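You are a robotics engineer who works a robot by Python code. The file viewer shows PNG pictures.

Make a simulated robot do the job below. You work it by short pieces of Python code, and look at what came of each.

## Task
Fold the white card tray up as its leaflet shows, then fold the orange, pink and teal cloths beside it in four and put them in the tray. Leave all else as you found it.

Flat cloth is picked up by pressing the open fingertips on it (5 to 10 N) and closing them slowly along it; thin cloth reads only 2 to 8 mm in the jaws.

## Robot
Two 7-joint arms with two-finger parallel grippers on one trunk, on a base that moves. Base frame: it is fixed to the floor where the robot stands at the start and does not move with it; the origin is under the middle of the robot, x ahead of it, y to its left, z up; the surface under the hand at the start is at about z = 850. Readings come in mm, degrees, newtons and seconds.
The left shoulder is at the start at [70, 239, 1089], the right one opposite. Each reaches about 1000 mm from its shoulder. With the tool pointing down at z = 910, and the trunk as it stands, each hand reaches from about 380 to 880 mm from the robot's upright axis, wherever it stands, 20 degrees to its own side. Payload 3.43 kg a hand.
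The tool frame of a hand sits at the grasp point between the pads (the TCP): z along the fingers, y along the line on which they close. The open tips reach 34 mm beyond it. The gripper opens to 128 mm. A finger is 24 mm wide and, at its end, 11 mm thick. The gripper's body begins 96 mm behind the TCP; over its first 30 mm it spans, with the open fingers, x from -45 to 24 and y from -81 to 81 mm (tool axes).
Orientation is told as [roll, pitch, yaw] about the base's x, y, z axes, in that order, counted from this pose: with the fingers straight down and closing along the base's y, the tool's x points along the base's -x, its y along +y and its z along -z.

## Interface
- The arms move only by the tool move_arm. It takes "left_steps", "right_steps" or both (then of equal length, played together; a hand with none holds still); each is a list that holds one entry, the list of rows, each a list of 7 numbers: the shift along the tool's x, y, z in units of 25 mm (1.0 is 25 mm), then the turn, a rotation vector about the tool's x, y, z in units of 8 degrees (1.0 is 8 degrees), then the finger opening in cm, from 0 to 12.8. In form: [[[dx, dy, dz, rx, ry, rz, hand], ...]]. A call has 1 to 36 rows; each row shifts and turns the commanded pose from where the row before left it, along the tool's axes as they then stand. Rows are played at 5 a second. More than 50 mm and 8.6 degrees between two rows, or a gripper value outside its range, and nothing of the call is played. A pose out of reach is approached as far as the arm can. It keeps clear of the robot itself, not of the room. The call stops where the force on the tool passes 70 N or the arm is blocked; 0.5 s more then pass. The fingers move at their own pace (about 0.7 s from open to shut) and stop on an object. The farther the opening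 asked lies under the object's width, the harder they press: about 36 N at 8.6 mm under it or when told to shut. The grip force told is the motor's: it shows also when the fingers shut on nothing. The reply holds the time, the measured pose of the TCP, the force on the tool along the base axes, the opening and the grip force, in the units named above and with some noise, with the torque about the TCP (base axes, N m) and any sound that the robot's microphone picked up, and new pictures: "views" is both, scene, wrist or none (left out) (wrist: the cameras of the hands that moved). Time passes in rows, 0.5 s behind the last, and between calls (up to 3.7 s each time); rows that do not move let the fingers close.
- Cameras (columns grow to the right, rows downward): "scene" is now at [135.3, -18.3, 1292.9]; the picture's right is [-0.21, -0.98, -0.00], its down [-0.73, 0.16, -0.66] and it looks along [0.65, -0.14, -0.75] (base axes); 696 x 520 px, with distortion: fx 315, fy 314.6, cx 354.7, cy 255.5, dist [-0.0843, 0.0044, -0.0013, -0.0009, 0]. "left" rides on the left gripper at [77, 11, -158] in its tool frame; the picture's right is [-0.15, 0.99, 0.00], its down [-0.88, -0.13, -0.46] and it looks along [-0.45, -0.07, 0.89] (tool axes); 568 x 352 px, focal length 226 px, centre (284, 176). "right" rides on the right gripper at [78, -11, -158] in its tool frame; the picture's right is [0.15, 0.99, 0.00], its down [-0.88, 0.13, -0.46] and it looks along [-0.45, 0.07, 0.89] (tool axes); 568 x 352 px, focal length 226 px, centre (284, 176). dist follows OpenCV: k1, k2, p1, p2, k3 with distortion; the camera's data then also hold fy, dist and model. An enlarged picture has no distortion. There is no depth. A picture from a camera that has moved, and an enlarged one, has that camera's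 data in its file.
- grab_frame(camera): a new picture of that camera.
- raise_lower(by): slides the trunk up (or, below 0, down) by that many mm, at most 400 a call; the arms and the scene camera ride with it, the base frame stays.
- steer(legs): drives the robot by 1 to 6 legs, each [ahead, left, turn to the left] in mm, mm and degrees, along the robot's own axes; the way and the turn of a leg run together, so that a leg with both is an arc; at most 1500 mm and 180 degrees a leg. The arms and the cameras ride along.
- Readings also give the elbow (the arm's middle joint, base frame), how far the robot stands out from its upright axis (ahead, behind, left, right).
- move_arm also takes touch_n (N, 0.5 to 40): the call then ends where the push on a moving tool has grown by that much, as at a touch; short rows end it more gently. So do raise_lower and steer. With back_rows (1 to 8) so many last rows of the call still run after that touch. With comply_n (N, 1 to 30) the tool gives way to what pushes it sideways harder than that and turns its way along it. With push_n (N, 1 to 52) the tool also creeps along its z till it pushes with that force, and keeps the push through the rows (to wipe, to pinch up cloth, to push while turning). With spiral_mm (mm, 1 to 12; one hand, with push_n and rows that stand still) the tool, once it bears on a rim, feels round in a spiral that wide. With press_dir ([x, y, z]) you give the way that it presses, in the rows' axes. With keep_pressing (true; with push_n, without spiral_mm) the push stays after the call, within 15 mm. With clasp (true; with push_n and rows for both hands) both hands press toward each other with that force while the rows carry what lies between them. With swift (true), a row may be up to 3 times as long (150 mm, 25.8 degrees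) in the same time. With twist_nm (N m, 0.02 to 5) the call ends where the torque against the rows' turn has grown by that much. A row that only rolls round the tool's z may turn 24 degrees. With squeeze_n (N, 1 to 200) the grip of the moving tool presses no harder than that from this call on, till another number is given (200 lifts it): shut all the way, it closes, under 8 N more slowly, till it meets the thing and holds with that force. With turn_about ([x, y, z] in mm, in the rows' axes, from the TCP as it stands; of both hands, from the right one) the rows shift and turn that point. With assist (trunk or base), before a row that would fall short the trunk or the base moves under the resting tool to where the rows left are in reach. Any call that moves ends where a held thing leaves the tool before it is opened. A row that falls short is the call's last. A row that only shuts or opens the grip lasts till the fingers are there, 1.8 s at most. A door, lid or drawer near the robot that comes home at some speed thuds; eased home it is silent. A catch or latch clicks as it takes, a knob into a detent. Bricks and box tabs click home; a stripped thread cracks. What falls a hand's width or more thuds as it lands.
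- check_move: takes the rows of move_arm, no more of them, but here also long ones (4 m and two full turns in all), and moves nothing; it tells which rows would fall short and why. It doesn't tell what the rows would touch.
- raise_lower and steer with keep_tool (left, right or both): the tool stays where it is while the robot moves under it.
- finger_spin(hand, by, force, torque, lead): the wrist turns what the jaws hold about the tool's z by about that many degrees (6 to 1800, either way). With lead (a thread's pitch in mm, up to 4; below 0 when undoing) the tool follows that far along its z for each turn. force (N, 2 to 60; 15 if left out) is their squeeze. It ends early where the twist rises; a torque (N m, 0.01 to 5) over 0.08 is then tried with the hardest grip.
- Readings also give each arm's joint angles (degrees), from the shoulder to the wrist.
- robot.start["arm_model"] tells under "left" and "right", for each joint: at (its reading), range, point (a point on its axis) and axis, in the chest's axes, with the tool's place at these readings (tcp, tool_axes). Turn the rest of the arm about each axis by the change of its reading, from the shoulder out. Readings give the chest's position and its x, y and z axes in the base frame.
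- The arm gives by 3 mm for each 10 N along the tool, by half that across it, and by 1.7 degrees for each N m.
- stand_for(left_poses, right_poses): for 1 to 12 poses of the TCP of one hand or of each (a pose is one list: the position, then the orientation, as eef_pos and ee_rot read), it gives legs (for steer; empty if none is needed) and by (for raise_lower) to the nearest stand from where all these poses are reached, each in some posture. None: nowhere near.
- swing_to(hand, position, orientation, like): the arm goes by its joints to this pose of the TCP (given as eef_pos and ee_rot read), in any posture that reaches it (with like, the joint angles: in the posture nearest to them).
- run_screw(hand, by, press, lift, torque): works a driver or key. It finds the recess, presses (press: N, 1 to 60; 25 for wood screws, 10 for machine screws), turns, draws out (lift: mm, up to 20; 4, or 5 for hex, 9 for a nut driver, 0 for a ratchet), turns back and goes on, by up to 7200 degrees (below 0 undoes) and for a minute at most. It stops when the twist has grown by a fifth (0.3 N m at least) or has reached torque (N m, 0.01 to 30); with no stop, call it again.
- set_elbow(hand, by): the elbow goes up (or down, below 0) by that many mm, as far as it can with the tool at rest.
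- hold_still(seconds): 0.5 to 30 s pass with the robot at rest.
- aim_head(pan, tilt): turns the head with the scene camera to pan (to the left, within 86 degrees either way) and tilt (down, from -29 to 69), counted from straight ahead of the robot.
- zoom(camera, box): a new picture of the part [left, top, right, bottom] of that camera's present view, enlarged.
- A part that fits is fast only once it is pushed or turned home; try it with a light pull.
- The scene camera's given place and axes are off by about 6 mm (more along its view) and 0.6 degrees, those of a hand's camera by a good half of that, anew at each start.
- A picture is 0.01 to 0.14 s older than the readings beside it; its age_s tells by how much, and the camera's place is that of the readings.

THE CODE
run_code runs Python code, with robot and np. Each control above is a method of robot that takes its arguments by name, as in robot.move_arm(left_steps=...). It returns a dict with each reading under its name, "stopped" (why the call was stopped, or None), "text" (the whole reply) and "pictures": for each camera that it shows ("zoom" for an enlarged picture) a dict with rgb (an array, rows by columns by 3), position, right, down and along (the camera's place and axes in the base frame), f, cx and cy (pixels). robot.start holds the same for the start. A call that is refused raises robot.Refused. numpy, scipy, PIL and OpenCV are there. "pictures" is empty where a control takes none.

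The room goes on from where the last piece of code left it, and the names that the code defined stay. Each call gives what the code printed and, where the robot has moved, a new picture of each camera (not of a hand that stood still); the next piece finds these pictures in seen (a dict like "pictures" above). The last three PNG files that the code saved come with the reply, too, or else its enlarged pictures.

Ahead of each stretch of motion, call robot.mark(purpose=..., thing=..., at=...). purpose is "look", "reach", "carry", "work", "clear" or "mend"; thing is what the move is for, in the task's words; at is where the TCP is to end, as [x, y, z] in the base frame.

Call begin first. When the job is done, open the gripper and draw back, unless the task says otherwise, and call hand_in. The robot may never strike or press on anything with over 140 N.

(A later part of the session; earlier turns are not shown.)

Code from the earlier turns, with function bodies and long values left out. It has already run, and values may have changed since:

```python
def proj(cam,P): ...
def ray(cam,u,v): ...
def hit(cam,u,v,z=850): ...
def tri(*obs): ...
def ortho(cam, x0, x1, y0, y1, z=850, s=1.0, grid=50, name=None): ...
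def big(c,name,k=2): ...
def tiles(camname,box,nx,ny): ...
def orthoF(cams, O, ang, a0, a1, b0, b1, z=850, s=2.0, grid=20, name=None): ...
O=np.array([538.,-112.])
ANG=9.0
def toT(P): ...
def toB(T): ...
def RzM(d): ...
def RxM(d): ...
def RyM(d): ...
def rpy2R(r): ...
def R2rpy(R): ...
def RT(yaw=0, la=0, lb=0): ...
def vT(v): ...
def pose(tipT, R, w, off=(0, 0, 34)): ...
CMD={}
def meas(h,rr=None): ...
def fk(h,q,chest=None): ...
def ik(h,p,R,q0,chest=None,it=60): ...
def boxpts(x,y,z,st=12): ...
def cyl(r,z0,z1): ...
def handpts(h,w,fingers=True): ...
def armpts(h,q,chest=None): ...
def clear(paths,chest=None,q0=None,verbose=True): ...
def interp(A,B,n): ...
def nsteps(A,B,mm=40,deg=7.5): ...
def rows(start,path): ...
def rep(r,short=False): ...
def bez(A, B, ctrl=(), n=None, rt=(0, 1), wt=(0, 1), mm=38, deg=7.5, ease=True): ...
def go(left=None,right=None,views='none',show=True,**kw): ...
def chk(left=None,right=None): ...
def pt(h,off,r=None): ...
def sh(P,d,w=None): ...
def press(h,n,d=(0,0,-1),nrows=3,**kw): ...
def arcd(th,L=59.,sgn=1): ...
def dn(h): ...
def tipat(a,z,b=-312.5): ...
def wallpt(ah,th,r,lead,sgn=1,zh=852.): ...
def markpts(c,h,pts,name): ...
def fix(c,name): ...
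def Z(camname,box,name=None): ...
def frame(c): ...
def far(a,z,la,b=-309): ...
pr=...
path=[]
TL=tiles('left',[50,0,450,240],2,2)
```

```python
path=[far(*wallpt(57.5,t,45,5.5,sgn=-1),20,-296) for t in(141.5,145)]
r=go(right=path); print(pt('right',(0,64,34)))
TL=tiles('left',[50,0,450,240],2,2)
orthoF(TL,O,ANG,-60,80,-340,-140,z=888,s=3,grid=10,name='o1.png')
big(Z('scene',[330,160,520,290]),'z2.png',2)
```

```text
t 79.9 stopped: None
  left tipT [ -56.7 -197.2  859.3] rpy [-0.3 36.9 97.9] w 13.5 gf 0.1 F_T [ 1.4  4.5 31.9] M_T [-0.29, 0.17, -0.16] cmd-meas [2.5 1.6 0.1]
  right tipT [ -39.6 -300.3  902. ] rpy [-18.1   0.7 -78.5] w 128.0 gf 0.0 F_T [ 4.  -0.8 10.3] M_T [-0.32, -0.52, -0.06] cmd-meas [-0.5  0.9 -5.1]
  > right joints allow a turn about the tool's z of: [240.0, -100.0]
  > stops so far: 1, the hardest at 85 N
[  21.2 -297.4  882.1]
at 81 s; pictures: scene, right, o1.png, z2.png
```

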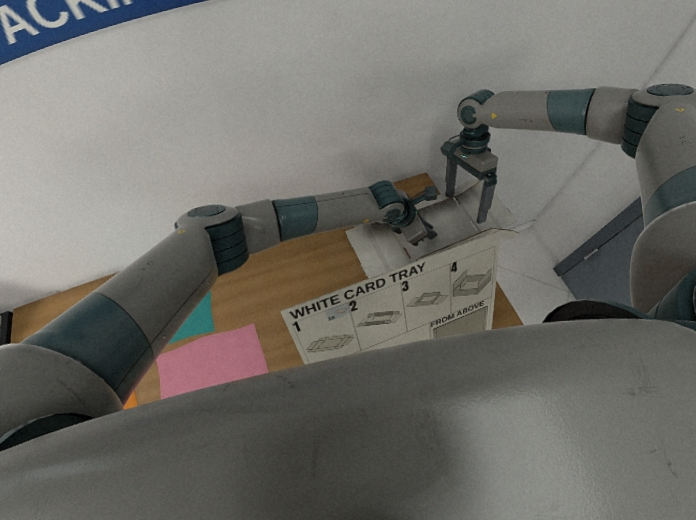

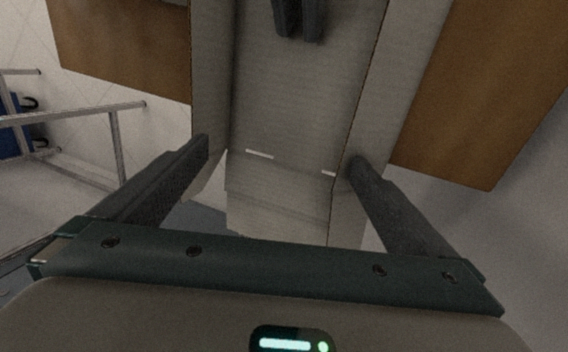

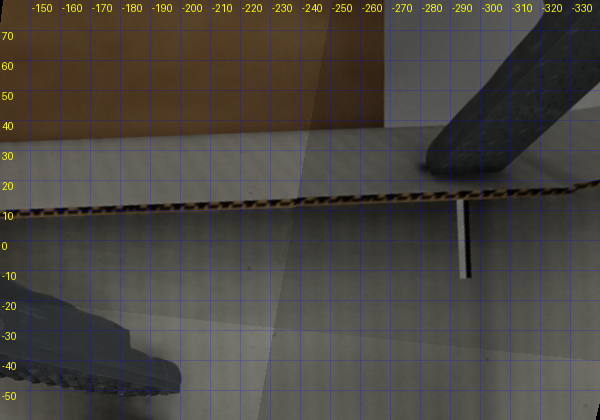

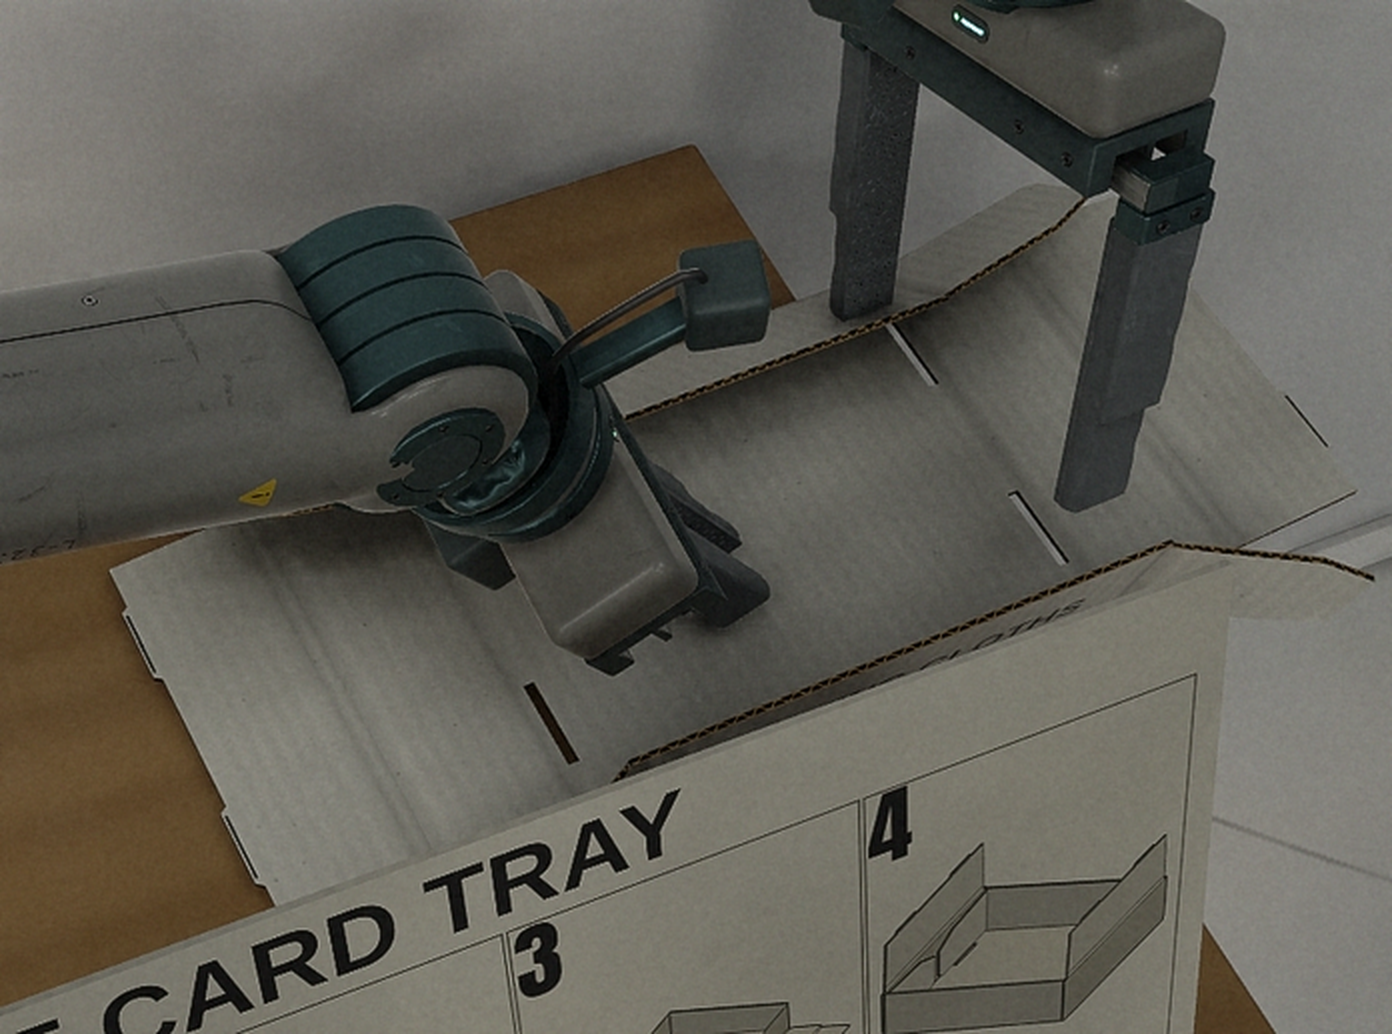

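```python
path=[far(*wallpt(57.5,t,r_,0,sgn=-1),la,b) for t,r_,la,b in((136,45,20,-296),(124,46,19,-296),(110,47,17,-296),(96,47,15,-296),(82,47,14,-297),(68,47,13,-305))]
path+=[far(85,890,13,-335),far(86,883,13,-362),far(86,880,13,-374)]
clear({'right':path})
robot.mark(purpose='reach',thing='white card tray: far right ear',at=path[-1][0].tolist())
r=go(right=path); print(pt('right',(0,64,34)))
TR=tiles('right',[100,0,500,240],3,2)
orthoF(TR,O,ANG,-220,150,-480,-200,z=852,s=2.5,grid=10,name='o1.png')
orthoF(TR,O,ANG,-220,150,-480,-200,z=909,s=2.5,grid=10,name='o2.png')
big(Z('scene',[340,160,540,300]),'z2.png',2)
```

```text
{'left ik': (0, 0), 'left hand-leaf': (66, 0), 'left arm-leaf': (71, 0), 'left wall': (131, 0), 'left table': (2, 0), 'right ik': (0, 8), 'right hand-leaf': (130, 0), 'right arm-leaf': (169, 0), 'right wall': (11, 8), 'right table': (27, 8), 'hands': (42, 0)}
right q [  72.    43.5 -102.4   56.4  -86.2   75.2  -88.8] elbow T [-215.9 -368.9 1312.7]
t 83.5 stopped: None
  left tipT [ -56.7 -197.3  859.4] rpy [-0.2 36.9 98. ] w 13.5 gf 0.1 F_T [ 0.6  5.  32.4] M_T [-0.26, 0.16, -0.12] cmd-meas [2.5 1.7 0. ]
  right tipT [  21.1 -377.3  896.5] rpy [-12.6   0.6 -78.4] w 128.0 gf 0.1 F_T [0.2 1.2 0.1] M_T [-0.22, 0.06, 0.02] cmd-meas [ 2.8 -0.  -2.2]
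  > right joints allow a turn about the tool's z of: [260.0, -80.0]
  > stops so far: 1, the hardest at 85 N
[  83.5 -374.3  882.6]
at 83 s; pictures: scene, right, o1.png, o2.png, z2.png
```

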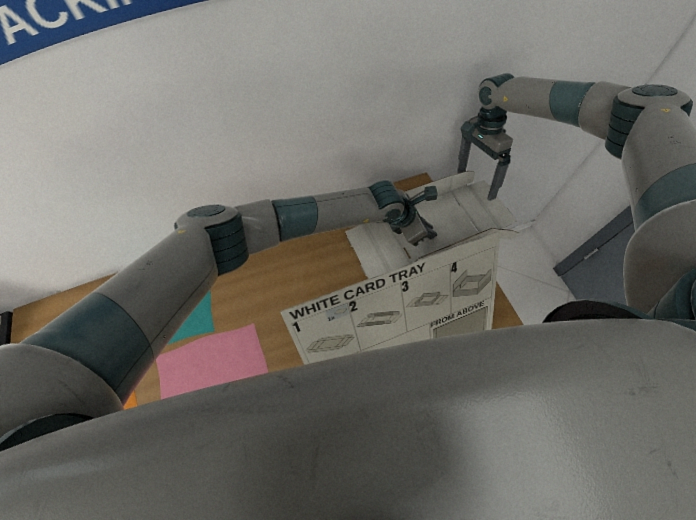

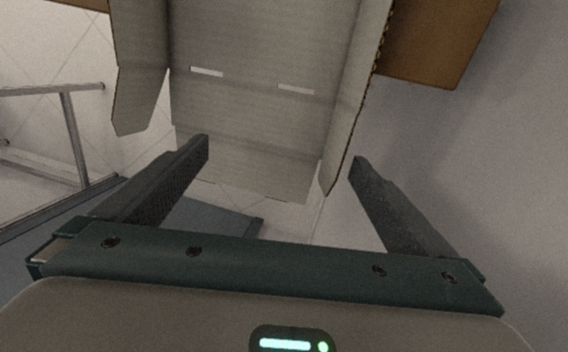

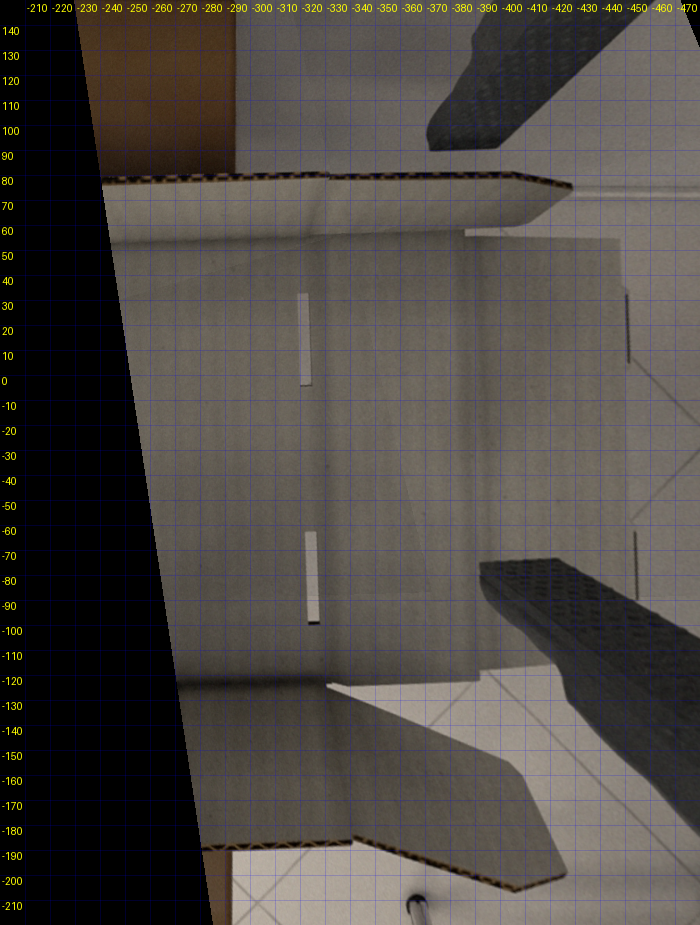

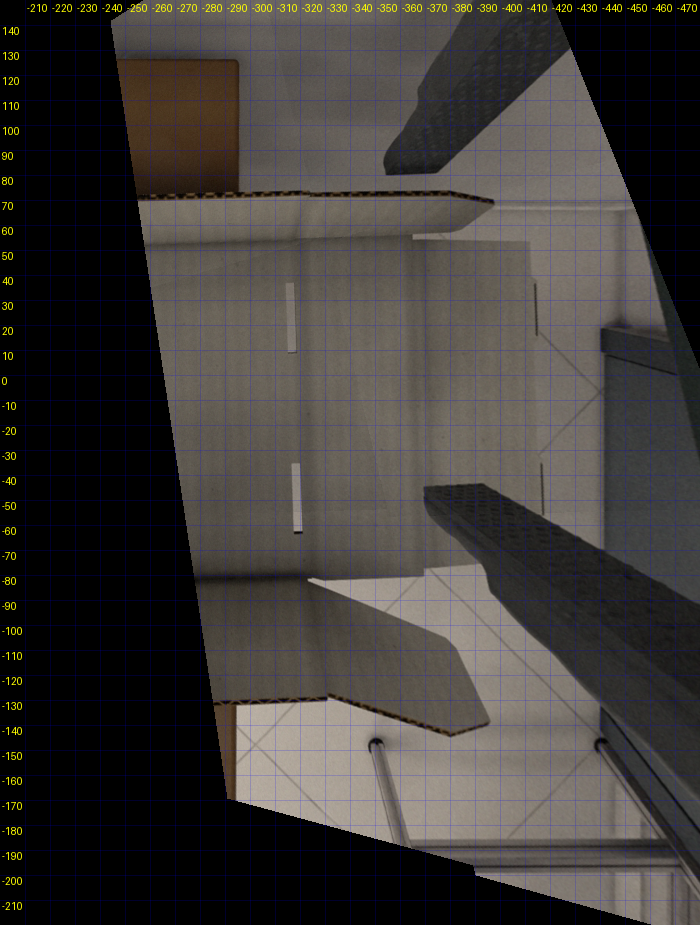

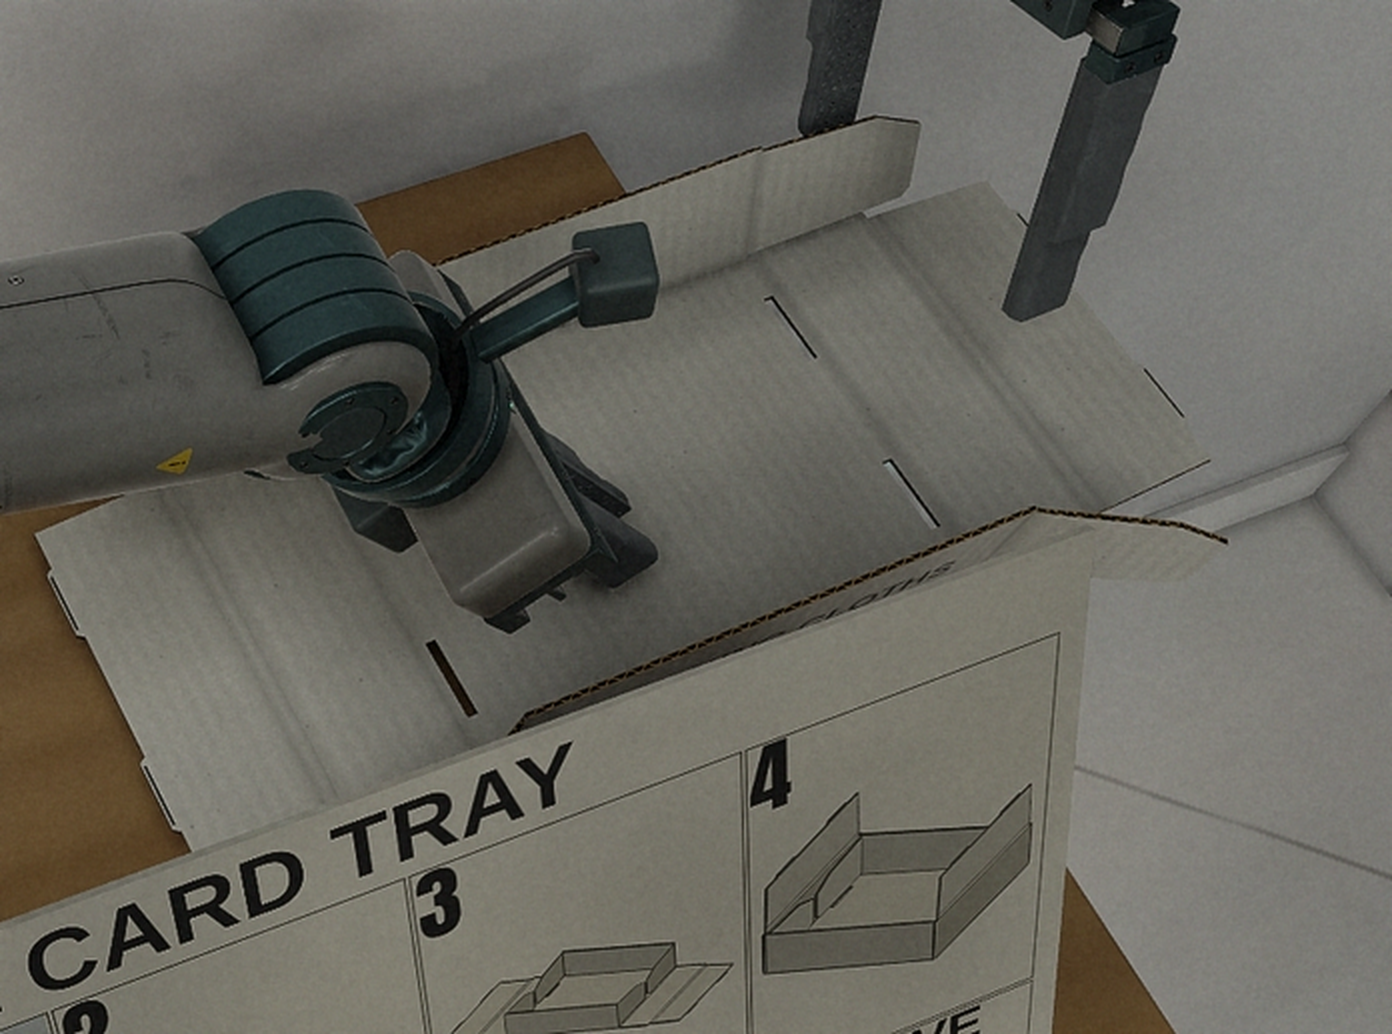

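```python
def earpt(H,yaw,side,end,lean,phi,r,s):
    # side=+1 far, -1 near; end=+1 left, -1 right
    l=np.radians(lean); f=np.radians(phi)
    e=np.array([side*np.sin(l),0,np.cos(l)]); u0=np.array([0,end,0.]); n=np.array([-side*np.cos(l),0,np.sin(l)])
    return np.array([H[0],H[1],852.])+RzM(yaw)@(s*e+r*(np.cos(f)*u0+np.sin(f)*n))
H=(57,-326.5)
def farR(phi,r,la,s=21):
    yoff=64 if phi<=90 else 75
    return pose(earpt(H,2.2,1,-1,15,phi,r,s),RT(-87.5,la,0),128,(12,yoff,34))
path=[farR(-6,48,13,25),farR(8,52,13.5),farR(24,55,15),farR(41,56,17),farR(58,57,19),farR(75,58,20),farR(90,59,21),farR(105,50,21),farR(120,52,21),farR(134,54,21),farR(146,55,21),farR(154,55,21),farR(155,55,21)]
clear({'right':path})
robot.mark(purpose='work',thing='white card tray: fold the far right ear in',at=path[-1][0].tolist())
r=go(right=path); print(pt('right',(12,75,34)))
big(frame('left'),'z1.png')
big(Z('scene',[340,160,540,300]),'z2.png',2)
```

```text
{'left ik': (0, 0), 'left hand-leaf': (66, 0), 'left arm-leaf': (72, 0), 'left wall': (131, 0), 'left table': (2, 0), 'right ik': (0, 12), 'right hand-leaf': (125, 10), 'right arm-leaf': (165, 11), 'right wall': (25, 12), 'right table': (21, 1), 'hands': (39, 10)}
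right q [  72.8   44.7 -103.7   73.4  -87.1   81.6  -72.6] elbow T [-220.4 -375.6 1317.7]
t 86.3 stopped: None
  left tipT [ -56.7 -197.4  859.4] rpy [-0.2 36.9 98.1] w 13.5 gf 0.0 F_T [ 0.4  4.9 32.4] M_T [-0.28, 0.15, -0.07] cmd-meas [2.5 1.8 0. ]
  right tipT [ -34.2 -292.7  906.2] rpy [-20.6   0.7 -78.9] w 128.0 gf 0.0 F_T [0.1 0.8 0.7] M_T [-0.25, 0.01, 0.04] cmd-meas [ 3.1  0.  -1.3]
  > right joints allow a turn about the tool's z of: [240.0, -100.0]
  > stops so far: 1, the hardest at 85 N
[  35.5 -277.8  879.9]
at 86 s; pictures: scene, right, z1.png, z2.png
```

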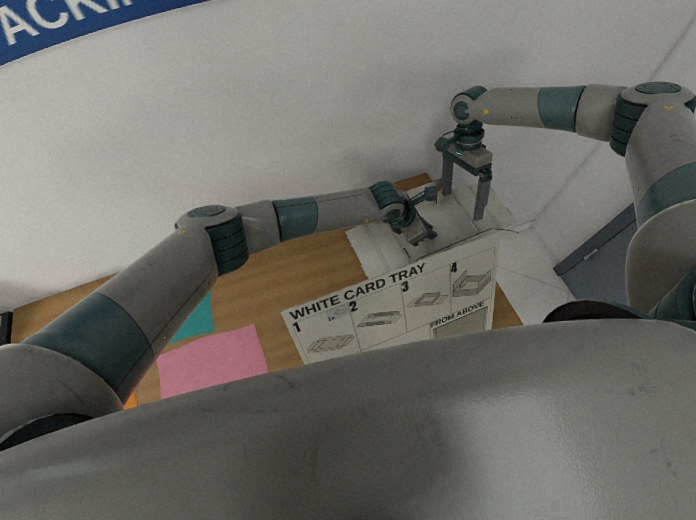

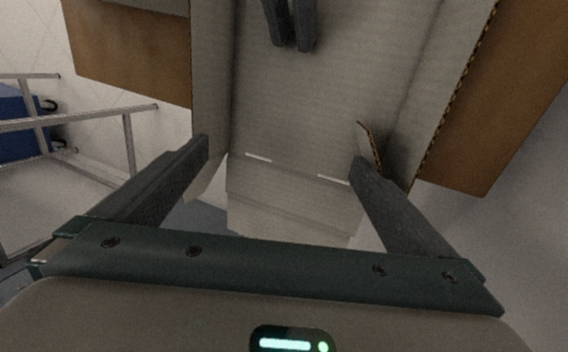

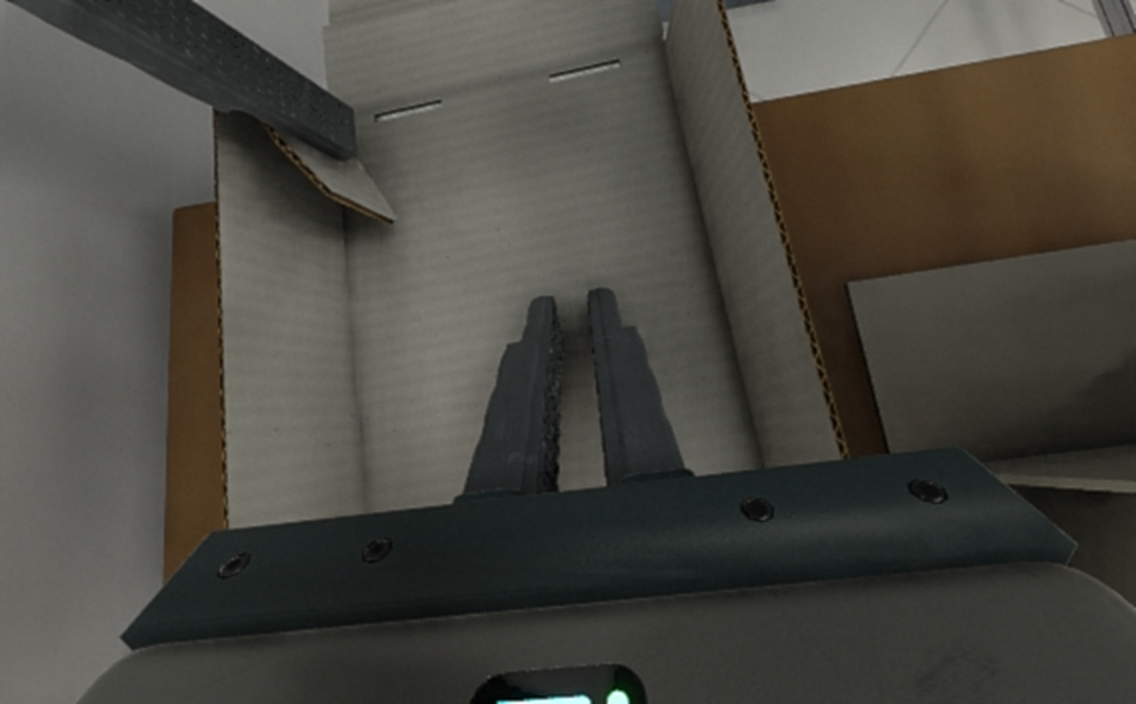

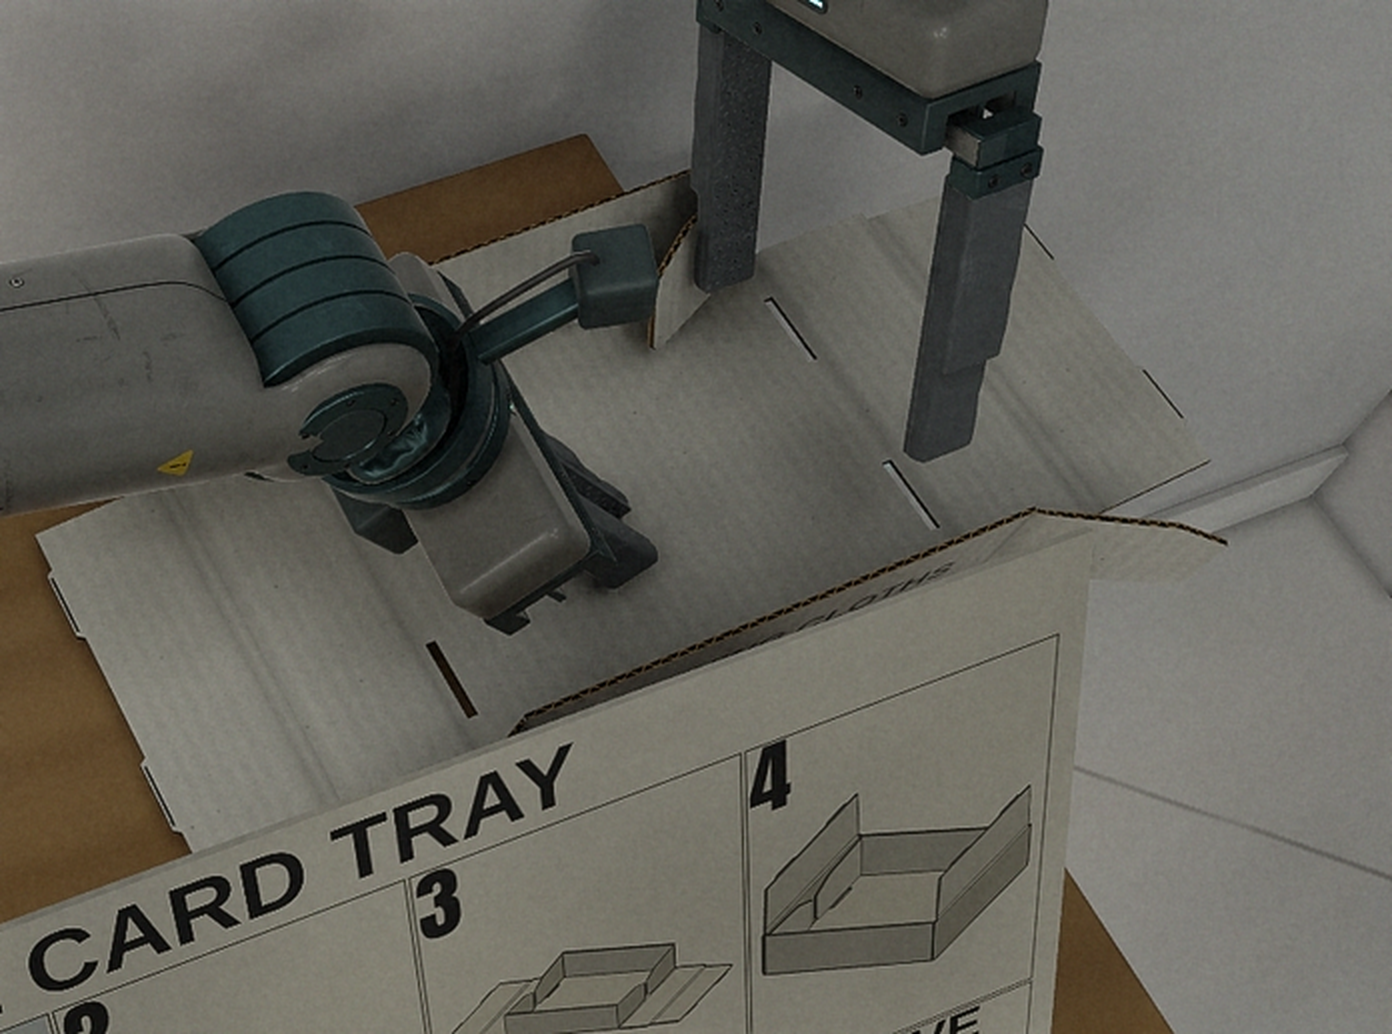

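```python
HN=(-123.5,-330.5)
def nearR(phi,r,la,s=25):
    if phi<=90: return pose(earpt(HN,2.2,-1,-1,4,phi,r,s),RT(-87.5,la,0),128,(12,-64,34))
    return pose(earpt(HN,2.2,-1,-1,4,phi,r,s+26),RT(-87.5,la,0),128,(12,-75,6))
path=[farR(161,55,21),farR(163,55,21),farR(150,55,21),farR(130,54,21),farR(108,52,21,23),farR(86,58,20,26),farR(66,58,18,32)]
mid=pose([-95,-378,940],RT(-87.5,0,0),128)
path+=interp(path[-1],mid,3)
end=nearR(-46,58,-20)
mid2=sh(end,[-2,0,30]); mid2=pose(earpt(HN,2.2,-1,-1,4,-48,58,52),RT(-87.5,-13,0),128,(12,-64,34))
path+=interp(mid,mid2,2)+interp(mid2,end,2)
for P in path: print(toT(P[0]+P[1]@np.array([0,64,34])),toT(P[0]+P[1]@np.array([0,-64,34])))
clear({'right':path})
robot.mark(purpose='reach',thing='white card tray: near right ear',at=path[-1][0].tolist())
r=go(right=path); print(pt('right',(12,-64,34)))
TR=tiles('right',[100,0,500,240],3,2)
orthoF(TR,O,ANG,-220,120,-450,-230,z=905,s=2.5,grid=10,name='o2.png')
big(Z('scene',[380,160,560,290]),'z2.png',2)
```

```text
[  33.4 -287.5  880.7] [ -86.  -293.   926.5]
[  35.1 -286.8  880.2] [ -84.3 -292.4  926. ]
[  24.3 -292.2  883.2] [ -95.1 -297.8  929. ]
[  11.4 -305.6  886.7] [-108.  -311.2  932.6]
[   4.8 -324.5  890.8] [-114.6 -330.1  936.6]
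[   8.5 -344.4  891.9] [-111.6 -350.   935.6]
[  15.5 -363.7  896.5] [-106.1 -369.3  936. ]
[   0.6 -367.5  910.5] [-124.5 -373.1  937.1]
[ -14.9 -371.4  925. ] [-142.1 -377.   938.4]
[ -31.1 -375.2  940. ] [-158.9 -380.8  940. ]
[ -36.8 -376.3  934.7] [-163.9 -381.9  920.2]
[ -43.5 -377.5  929.8] [-168.1 -383.1  901. ]
[ -43.9 -378.2  923.8] [-166.5 -383.7  887.5]
[ -44.6 -378.8  917.9] [-164.8 -384.4  874.2]
{'left ik': (0, 0), 'left hand-leaf': (66, 0), 'left arm-leaf': (72, 0), 'left wall': (131, 0), 'left table': (2, 0), 'right ik': (0, 13), 'right hand-leaf': (74, 12), 'right arm-leaf': (133, 13), 'right wall': (18, 1), 'right table': (20, 13), 'hands': (39, 2)}
right q [  63.3   77.8 -104.9  106.6 -125.6   36.2  -54. ] elbow T [-444.5 -475.1 1360.6]
t 89.5 stopped: None
  left tipT [ -56.7 -197.5  859.4] rpy [-0.2 36.9 98.1] w 13.5 gf 0.1 F_T [ 1.1  4.6 31.8] M_T [-0.31, 0.17, -0.07] cmd-meas [2.5 1.9 0. ]
  right tipT [-107.7 -381.6  897.1] rpy [ 20.3  -1.1 -79. ] w 128.0 gf 0.0 F_T [-0.1 -1.5  0.3] M_T [0.26, 0.02, 0.11] cmd-meas [ 3.2 -0.2 -1. ]
  > right joints allow a turn about the tool's z of: [230.0, -130.0]
  > stops so far: 1, the hardest at 85 N
[-168.1 -372.1  874.7]
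at 89 s; pictures: scene, right, o2.png, z2.png
```

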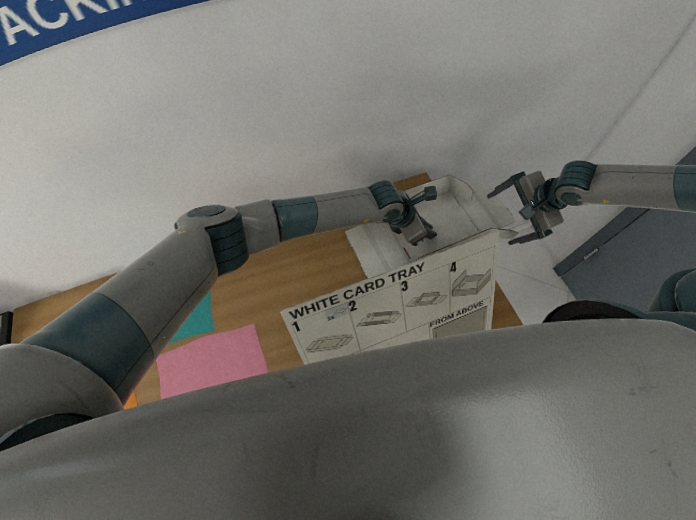

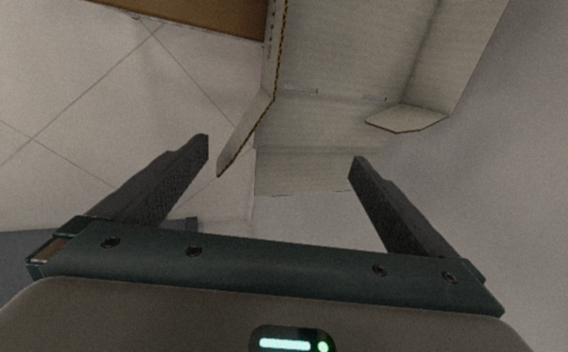

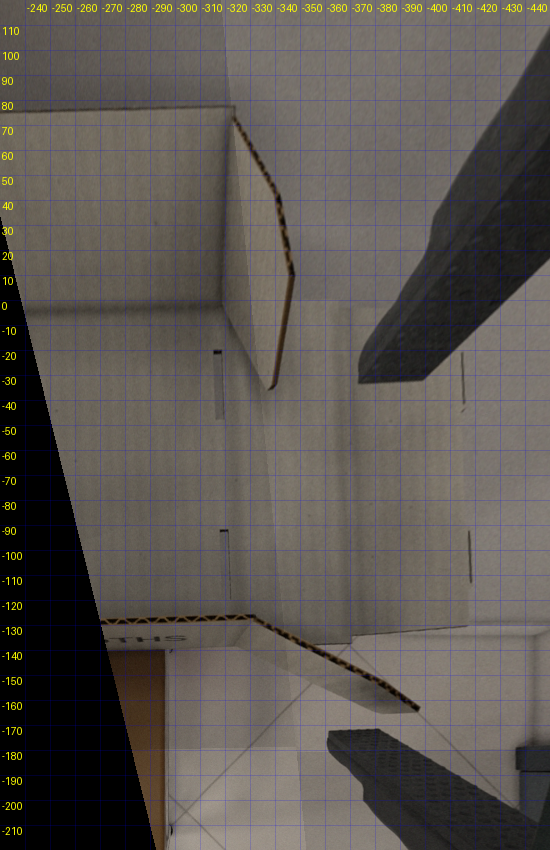

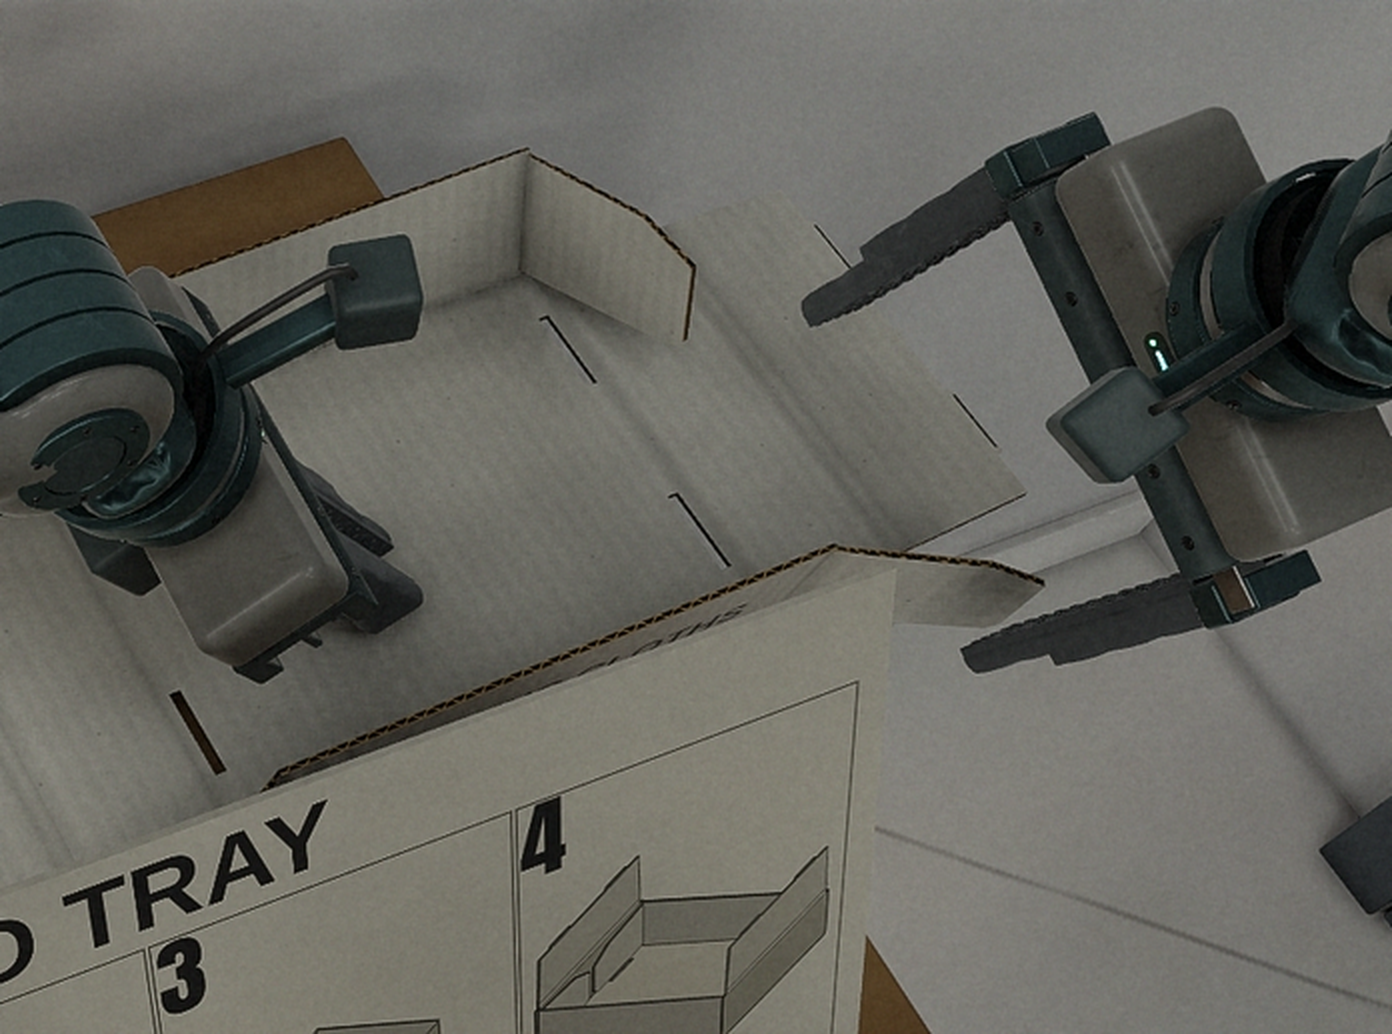

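```python
path=[nearR(-30,58,-21),nearR(-12,58,-22),nearR(6,58,-23),nearR(24,58,-24),nearR(42,58,-24),nearR(60,58,-24),nearR(76,60,-24),nearR(90,62,-24),nearR(108,45,-23),nearR(124,49,-19),nearR(139,53,-15),nearR(152,55,-12),nearR(162,56,-11),nearR(166,56,-11)]
for P in path: print(toT(P[0]+P[1]@np.array([0,64,34])),toT(P[0]+P[1]@np.array([0,-64,34])))
clear({'right':path})
```

```text
[ -32.3 -388.3  920.9] [-151.7 -393.9  875.1]
[ -16.  -394.1  924.2] [-134.6 -399.7  876.3]
[   1.2 -394.4  927.5] [-116.5 -400.   877.6]
[  17.6 -389.   930.8] [ -99.2 -394.6  878.8]
[  32.4 -378.6  931.9] [ -84.4 -384.1  879.9]
[  43.2 -364.   932.7] [ -73.6 -369.6  880.7]
[  50.6 -349.2  933.2] [ -66.2 -354.8  881.2]
[  53.9 -334.6  933.5] [ -63.  -340.2  881.5]
[  54.3 -321.   934.6] [ -63.4 -326.6  884.6]
[  53.3 -307.6  924.6] [ -67.6 -313.2  883. ]
[  48.  -295.3  914.3] [ -75.6 -300.8  881.2]
[  39.  -287.   906.3] [ -86.1 -292.6  879.7]
[  30.3 -282.7  903.2] [ -95.2 -288.3  878.8]
[  26.5 -281.7  902.9] [ -99.  -287.3  878.5]
{'left ik': (0, 0), 'left hand-leaf': (66, 0), 'left arm-leaf': (71, 0), 'left wall': (131, 0), 'left table': (2, 0), 'right ik': (0, 13), 'right hand-leaf': (71, 8), 'right arm-leaf': (98, 13), 'right wall': (93, 8), 'right table': (21, 0), 'hands': (8, 13)}
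right q [  67.7   61.6 -103.4  103.2 -118.4   52.9  -48.8] elbow T [-332.2 -443.  1327.6]
at 89 s; pictures: none, as the robot has not moved
```

```python
def nearR(phi,r,la,s=25,lb=0):
    if phi<=90: return pose(earpt(HN,2.2,-1,-1,4,phi,r,s),RT(-87.5,la,lb),128,(12,-64,34))
    return pose(earpt(HN,2.2,-1,-1,4,phi,r,s+26),RT(-87.5,la,lb),128,(12,-75,6))
path=[nearR(-30,58,-21),nearR(-12,58,-22),nearR(6,58,-23),nearR(24,58,-24),nearR(42,58,-24),nearR(60,58,-24),nearR(76,60,-24),nearR(90,62,-24),nearR(108,45,-23,lb=-2),nearR(124,48,-19,lb=-4),nearR(139,51,-15,lb=-6),nearR(152,52,-12,lb=-8),nearR(162,53,-11,lb=-9),nearR(166,53,-11,lb=-9)]
clear({'right':path})
robot.mark(purpose='work',thing='white card tray: fold the near right ear in',at=path[-1][0].tolist())
r=go(right=path); print(pt('right',(12,-75,6)))
big(frame('left'),'z1.png')
```

```text
{'left ik': (0, 0), 'left hand-leaf': (66, 0), 'left arm-leaf': (71, 0), 'left wall': (131, 0), 'left table': (2, 0), 'right ik': (0, 13), 'right hand-leaf': (72, 7), 'right arm-leaf': (118, 8), 'right wall': (93, 8), 'right table': (21, 0), 'hands': (37, 13)}
right q [  68.    63.5 -103.9   98.6 -104.    44.9  -63.1] elbow T [-344.7 -448.9 1333.1]
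t 92.6 stopped: None
  left tipT [ -56.7 -197.5  859.4] rpy [-0.2 36.9 98.1] w 13.5 gf 0.1 F_T [ 0.9  4.5 32.5] M_T [-0.27, 0.21, -0.09] cmd-meas [2.5 1.9 0. ]
  right tipT [ -38.8 -283.   890.9] rpy [ 12.2   8.1 -77. ] w 128.0 gf 0.0 F_T [-0.1 -0.6 -0.8] M_T [0.04, -0.16, 0.04] cmd-meas [ 2.6 -0.1 -1.2]
  > right joints allow a turn about the tool's z of: [240.0, -110.0]
  > stops so far: 1, the hardest at 85 N
[-118.6 -278.3  904. ]
at 93 s; pictures: scene, right, z1.png
```

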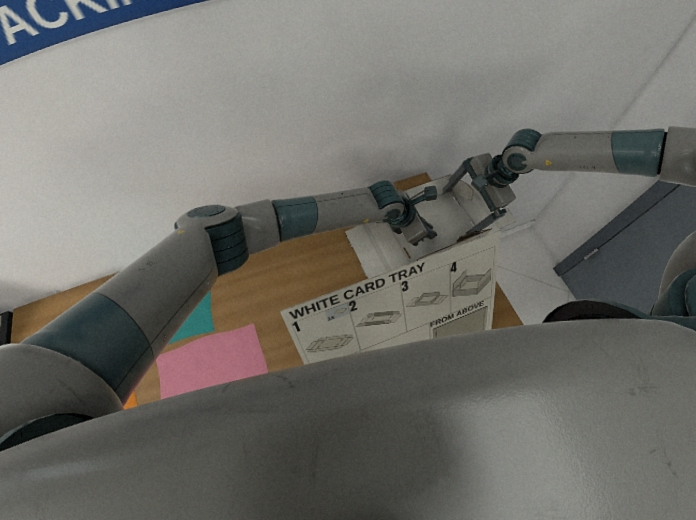

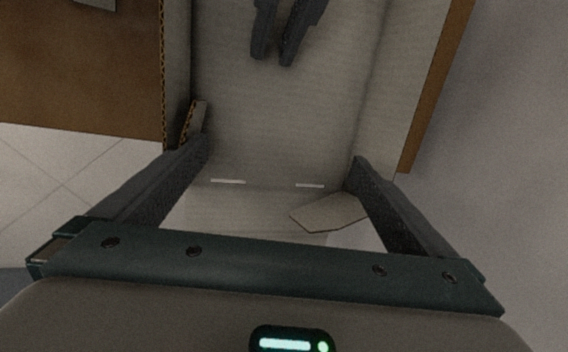

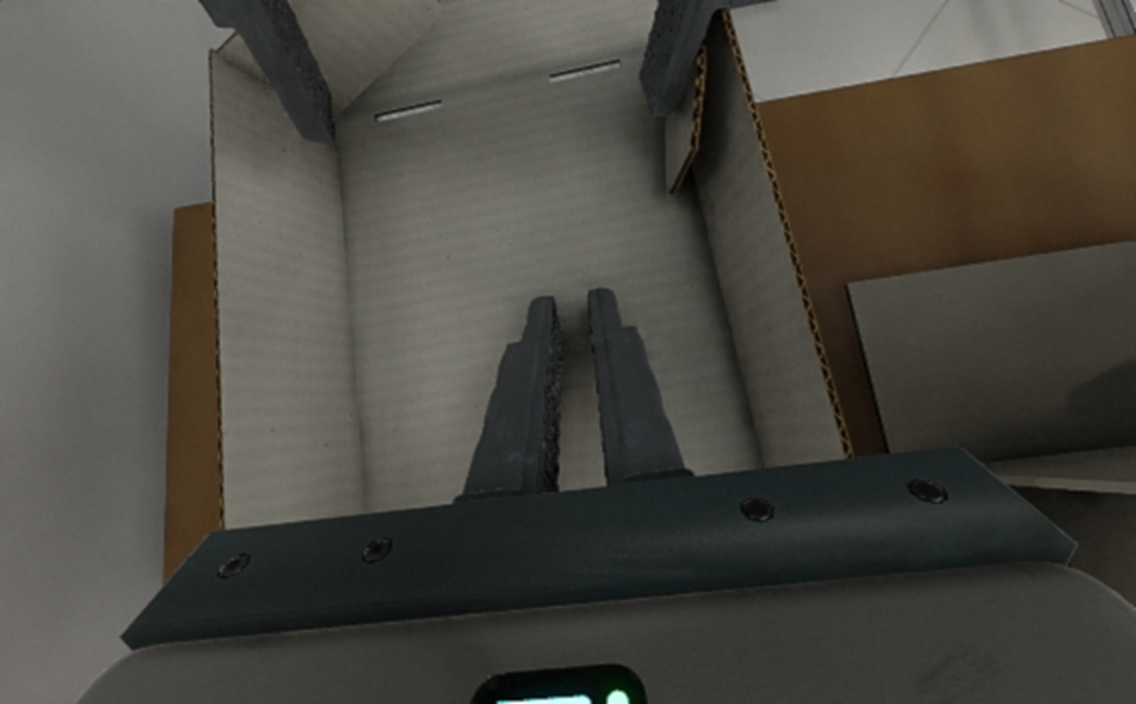

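```python
path=[nearR(152,52,-12,lb=-9),nearR(133,50,-16,lb=-9),nearR(112,46,-21,lb=-9),nearR(96,44,-22,30,lb=-9),nearR(80,62,-20,40,lb=-9)]
up=pose([-35,-345,945],RT(-88,-6,-16),110)
Rh=pose([-36,-246,864],RT(-88,0,-30),64,(-12,0,34))
path+=interp(path[-1],up,3)
path+=bez(up,Rh,[(-36,-290,985),(-36,-262,950)],n=6,wt=(0,0.5))
for P in path: print(toT(P[0]+P[1]@np.array([-12,P[2]/2,34])),toT(P[0]+P[1]@np.array([-12,-P[2]/2,34])))
clear({'right':path})
print(robot.check_move(right_steps=[rows(CMD['right'],path)])['text'])
```

```text
[  38.7 -297.1  903.9] [ -86.2 -302.7  876.4]
[  51.  -308.5  914.7] [ -71.7 -314.   878.6]
[  56.3 -325.1  927.6] [ -62.7 -330.6  880.9]
[  57.2 -337.7  935.1] [ -61.1 -343.2  886.4]
[  57.1 -357.2  937.6] [ -62.7 -362.7  893. ]
[  45.5 -356.6  940.4] [ -71.9 -361.1  907.2]
[  33.2 -355.7  943.9] [ -80.6 -359.6  921.4]
[  20.4 -354.7  948. ] [ -88.8 -358.4  935.5]
[  12.9 -335.7  947.3] [ -81.3 -338.7  938. ]
[   5.5 -308.7  942.4] [ -73.5 -311.   935.9]
[  -2.1 -279.7  926.4] [ -66.  -281.6  922.2]
[  -2.6 -259.7  901.6] [ -66.5 -261.5  898.4]
[  -3.3 -249.8  879.2] [ -67.2 -251.7  877.1]
[  -4.  -245.   864.6] [ -68.  -247.   863.4]
{'left ik': (0, 0), 'left hand-leaf': (66, 0), 'left arm-leaf': (71, 0), 'left wall': (131, 0), 'left table': (2, 0), 'right ik': (0, 13), 'right hand-leaf': (87, 2), 'right arm-leaf': (131, 0), 'right wall': (91, 4), 'right table': (13, 13), 'hands': (23, 13)}
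right q [ 62.8  56.6 -99.5  79.  -63.1  52.3 -96.4] elbow T [-308.7 -424.2 1297.1]
every row is in reach
at 93 s; pictures: scene
```

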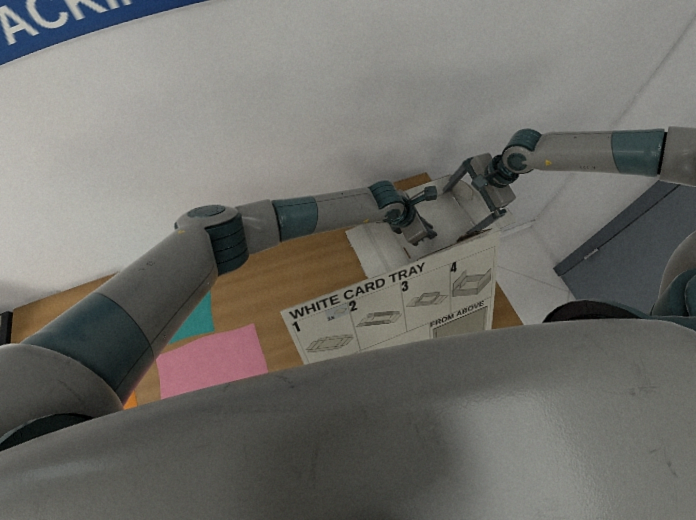

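```python
path.append(sh(path[-1],[0,0,-7]))
robot.mark(purpose='reach',thing='white card tray: base, to hold it with the right hand',at=path[-1][0].tolist())
r=go(right=path,show=False)
r=press('right',8,nrows=4)
print(pt('right',(-12,37,34)),pt('right',(-12,-37,34)))
TL=tiles('left',[50,0,450,240],2,2)
orthoF(TL,O,ANG,-160,140,-380,-140,z=908,s=3,grid=10,name='o1.png')
big(Z('scene',[340,160,540,300]),'z2.png',2)
```

```text
t 97.1 stopped: None
  left tipT [ -56.7 -197.6  859.3] rpy [-0.3 37.  98.1] w 13.5 gf 0.0 F_T [ 2.1  3.6 31.3] M_T [-0.32, 0.17, -0.06] cmd-meas [2.5 2.  0.1]
  right tipT [ -38.5 -235.9  858.4] rpy [  1.2  29.6 -78.7] w 64.3 gf 0.1 F_T [-4.3  0.6  9. ] M_T [-0.33, -0.08, -0.2] cmd-meas [0. 0. 0.]
  > right joints allow a turn about the tool's z of: [290.0, -80.0]
  > stops so far: 1, the hardest at 85 N
[  -1.1 -245.2  853.2] [ -75.  -247.4  851.8]
at 97 s; pictures: scene, right, o1.png, z2.png
```

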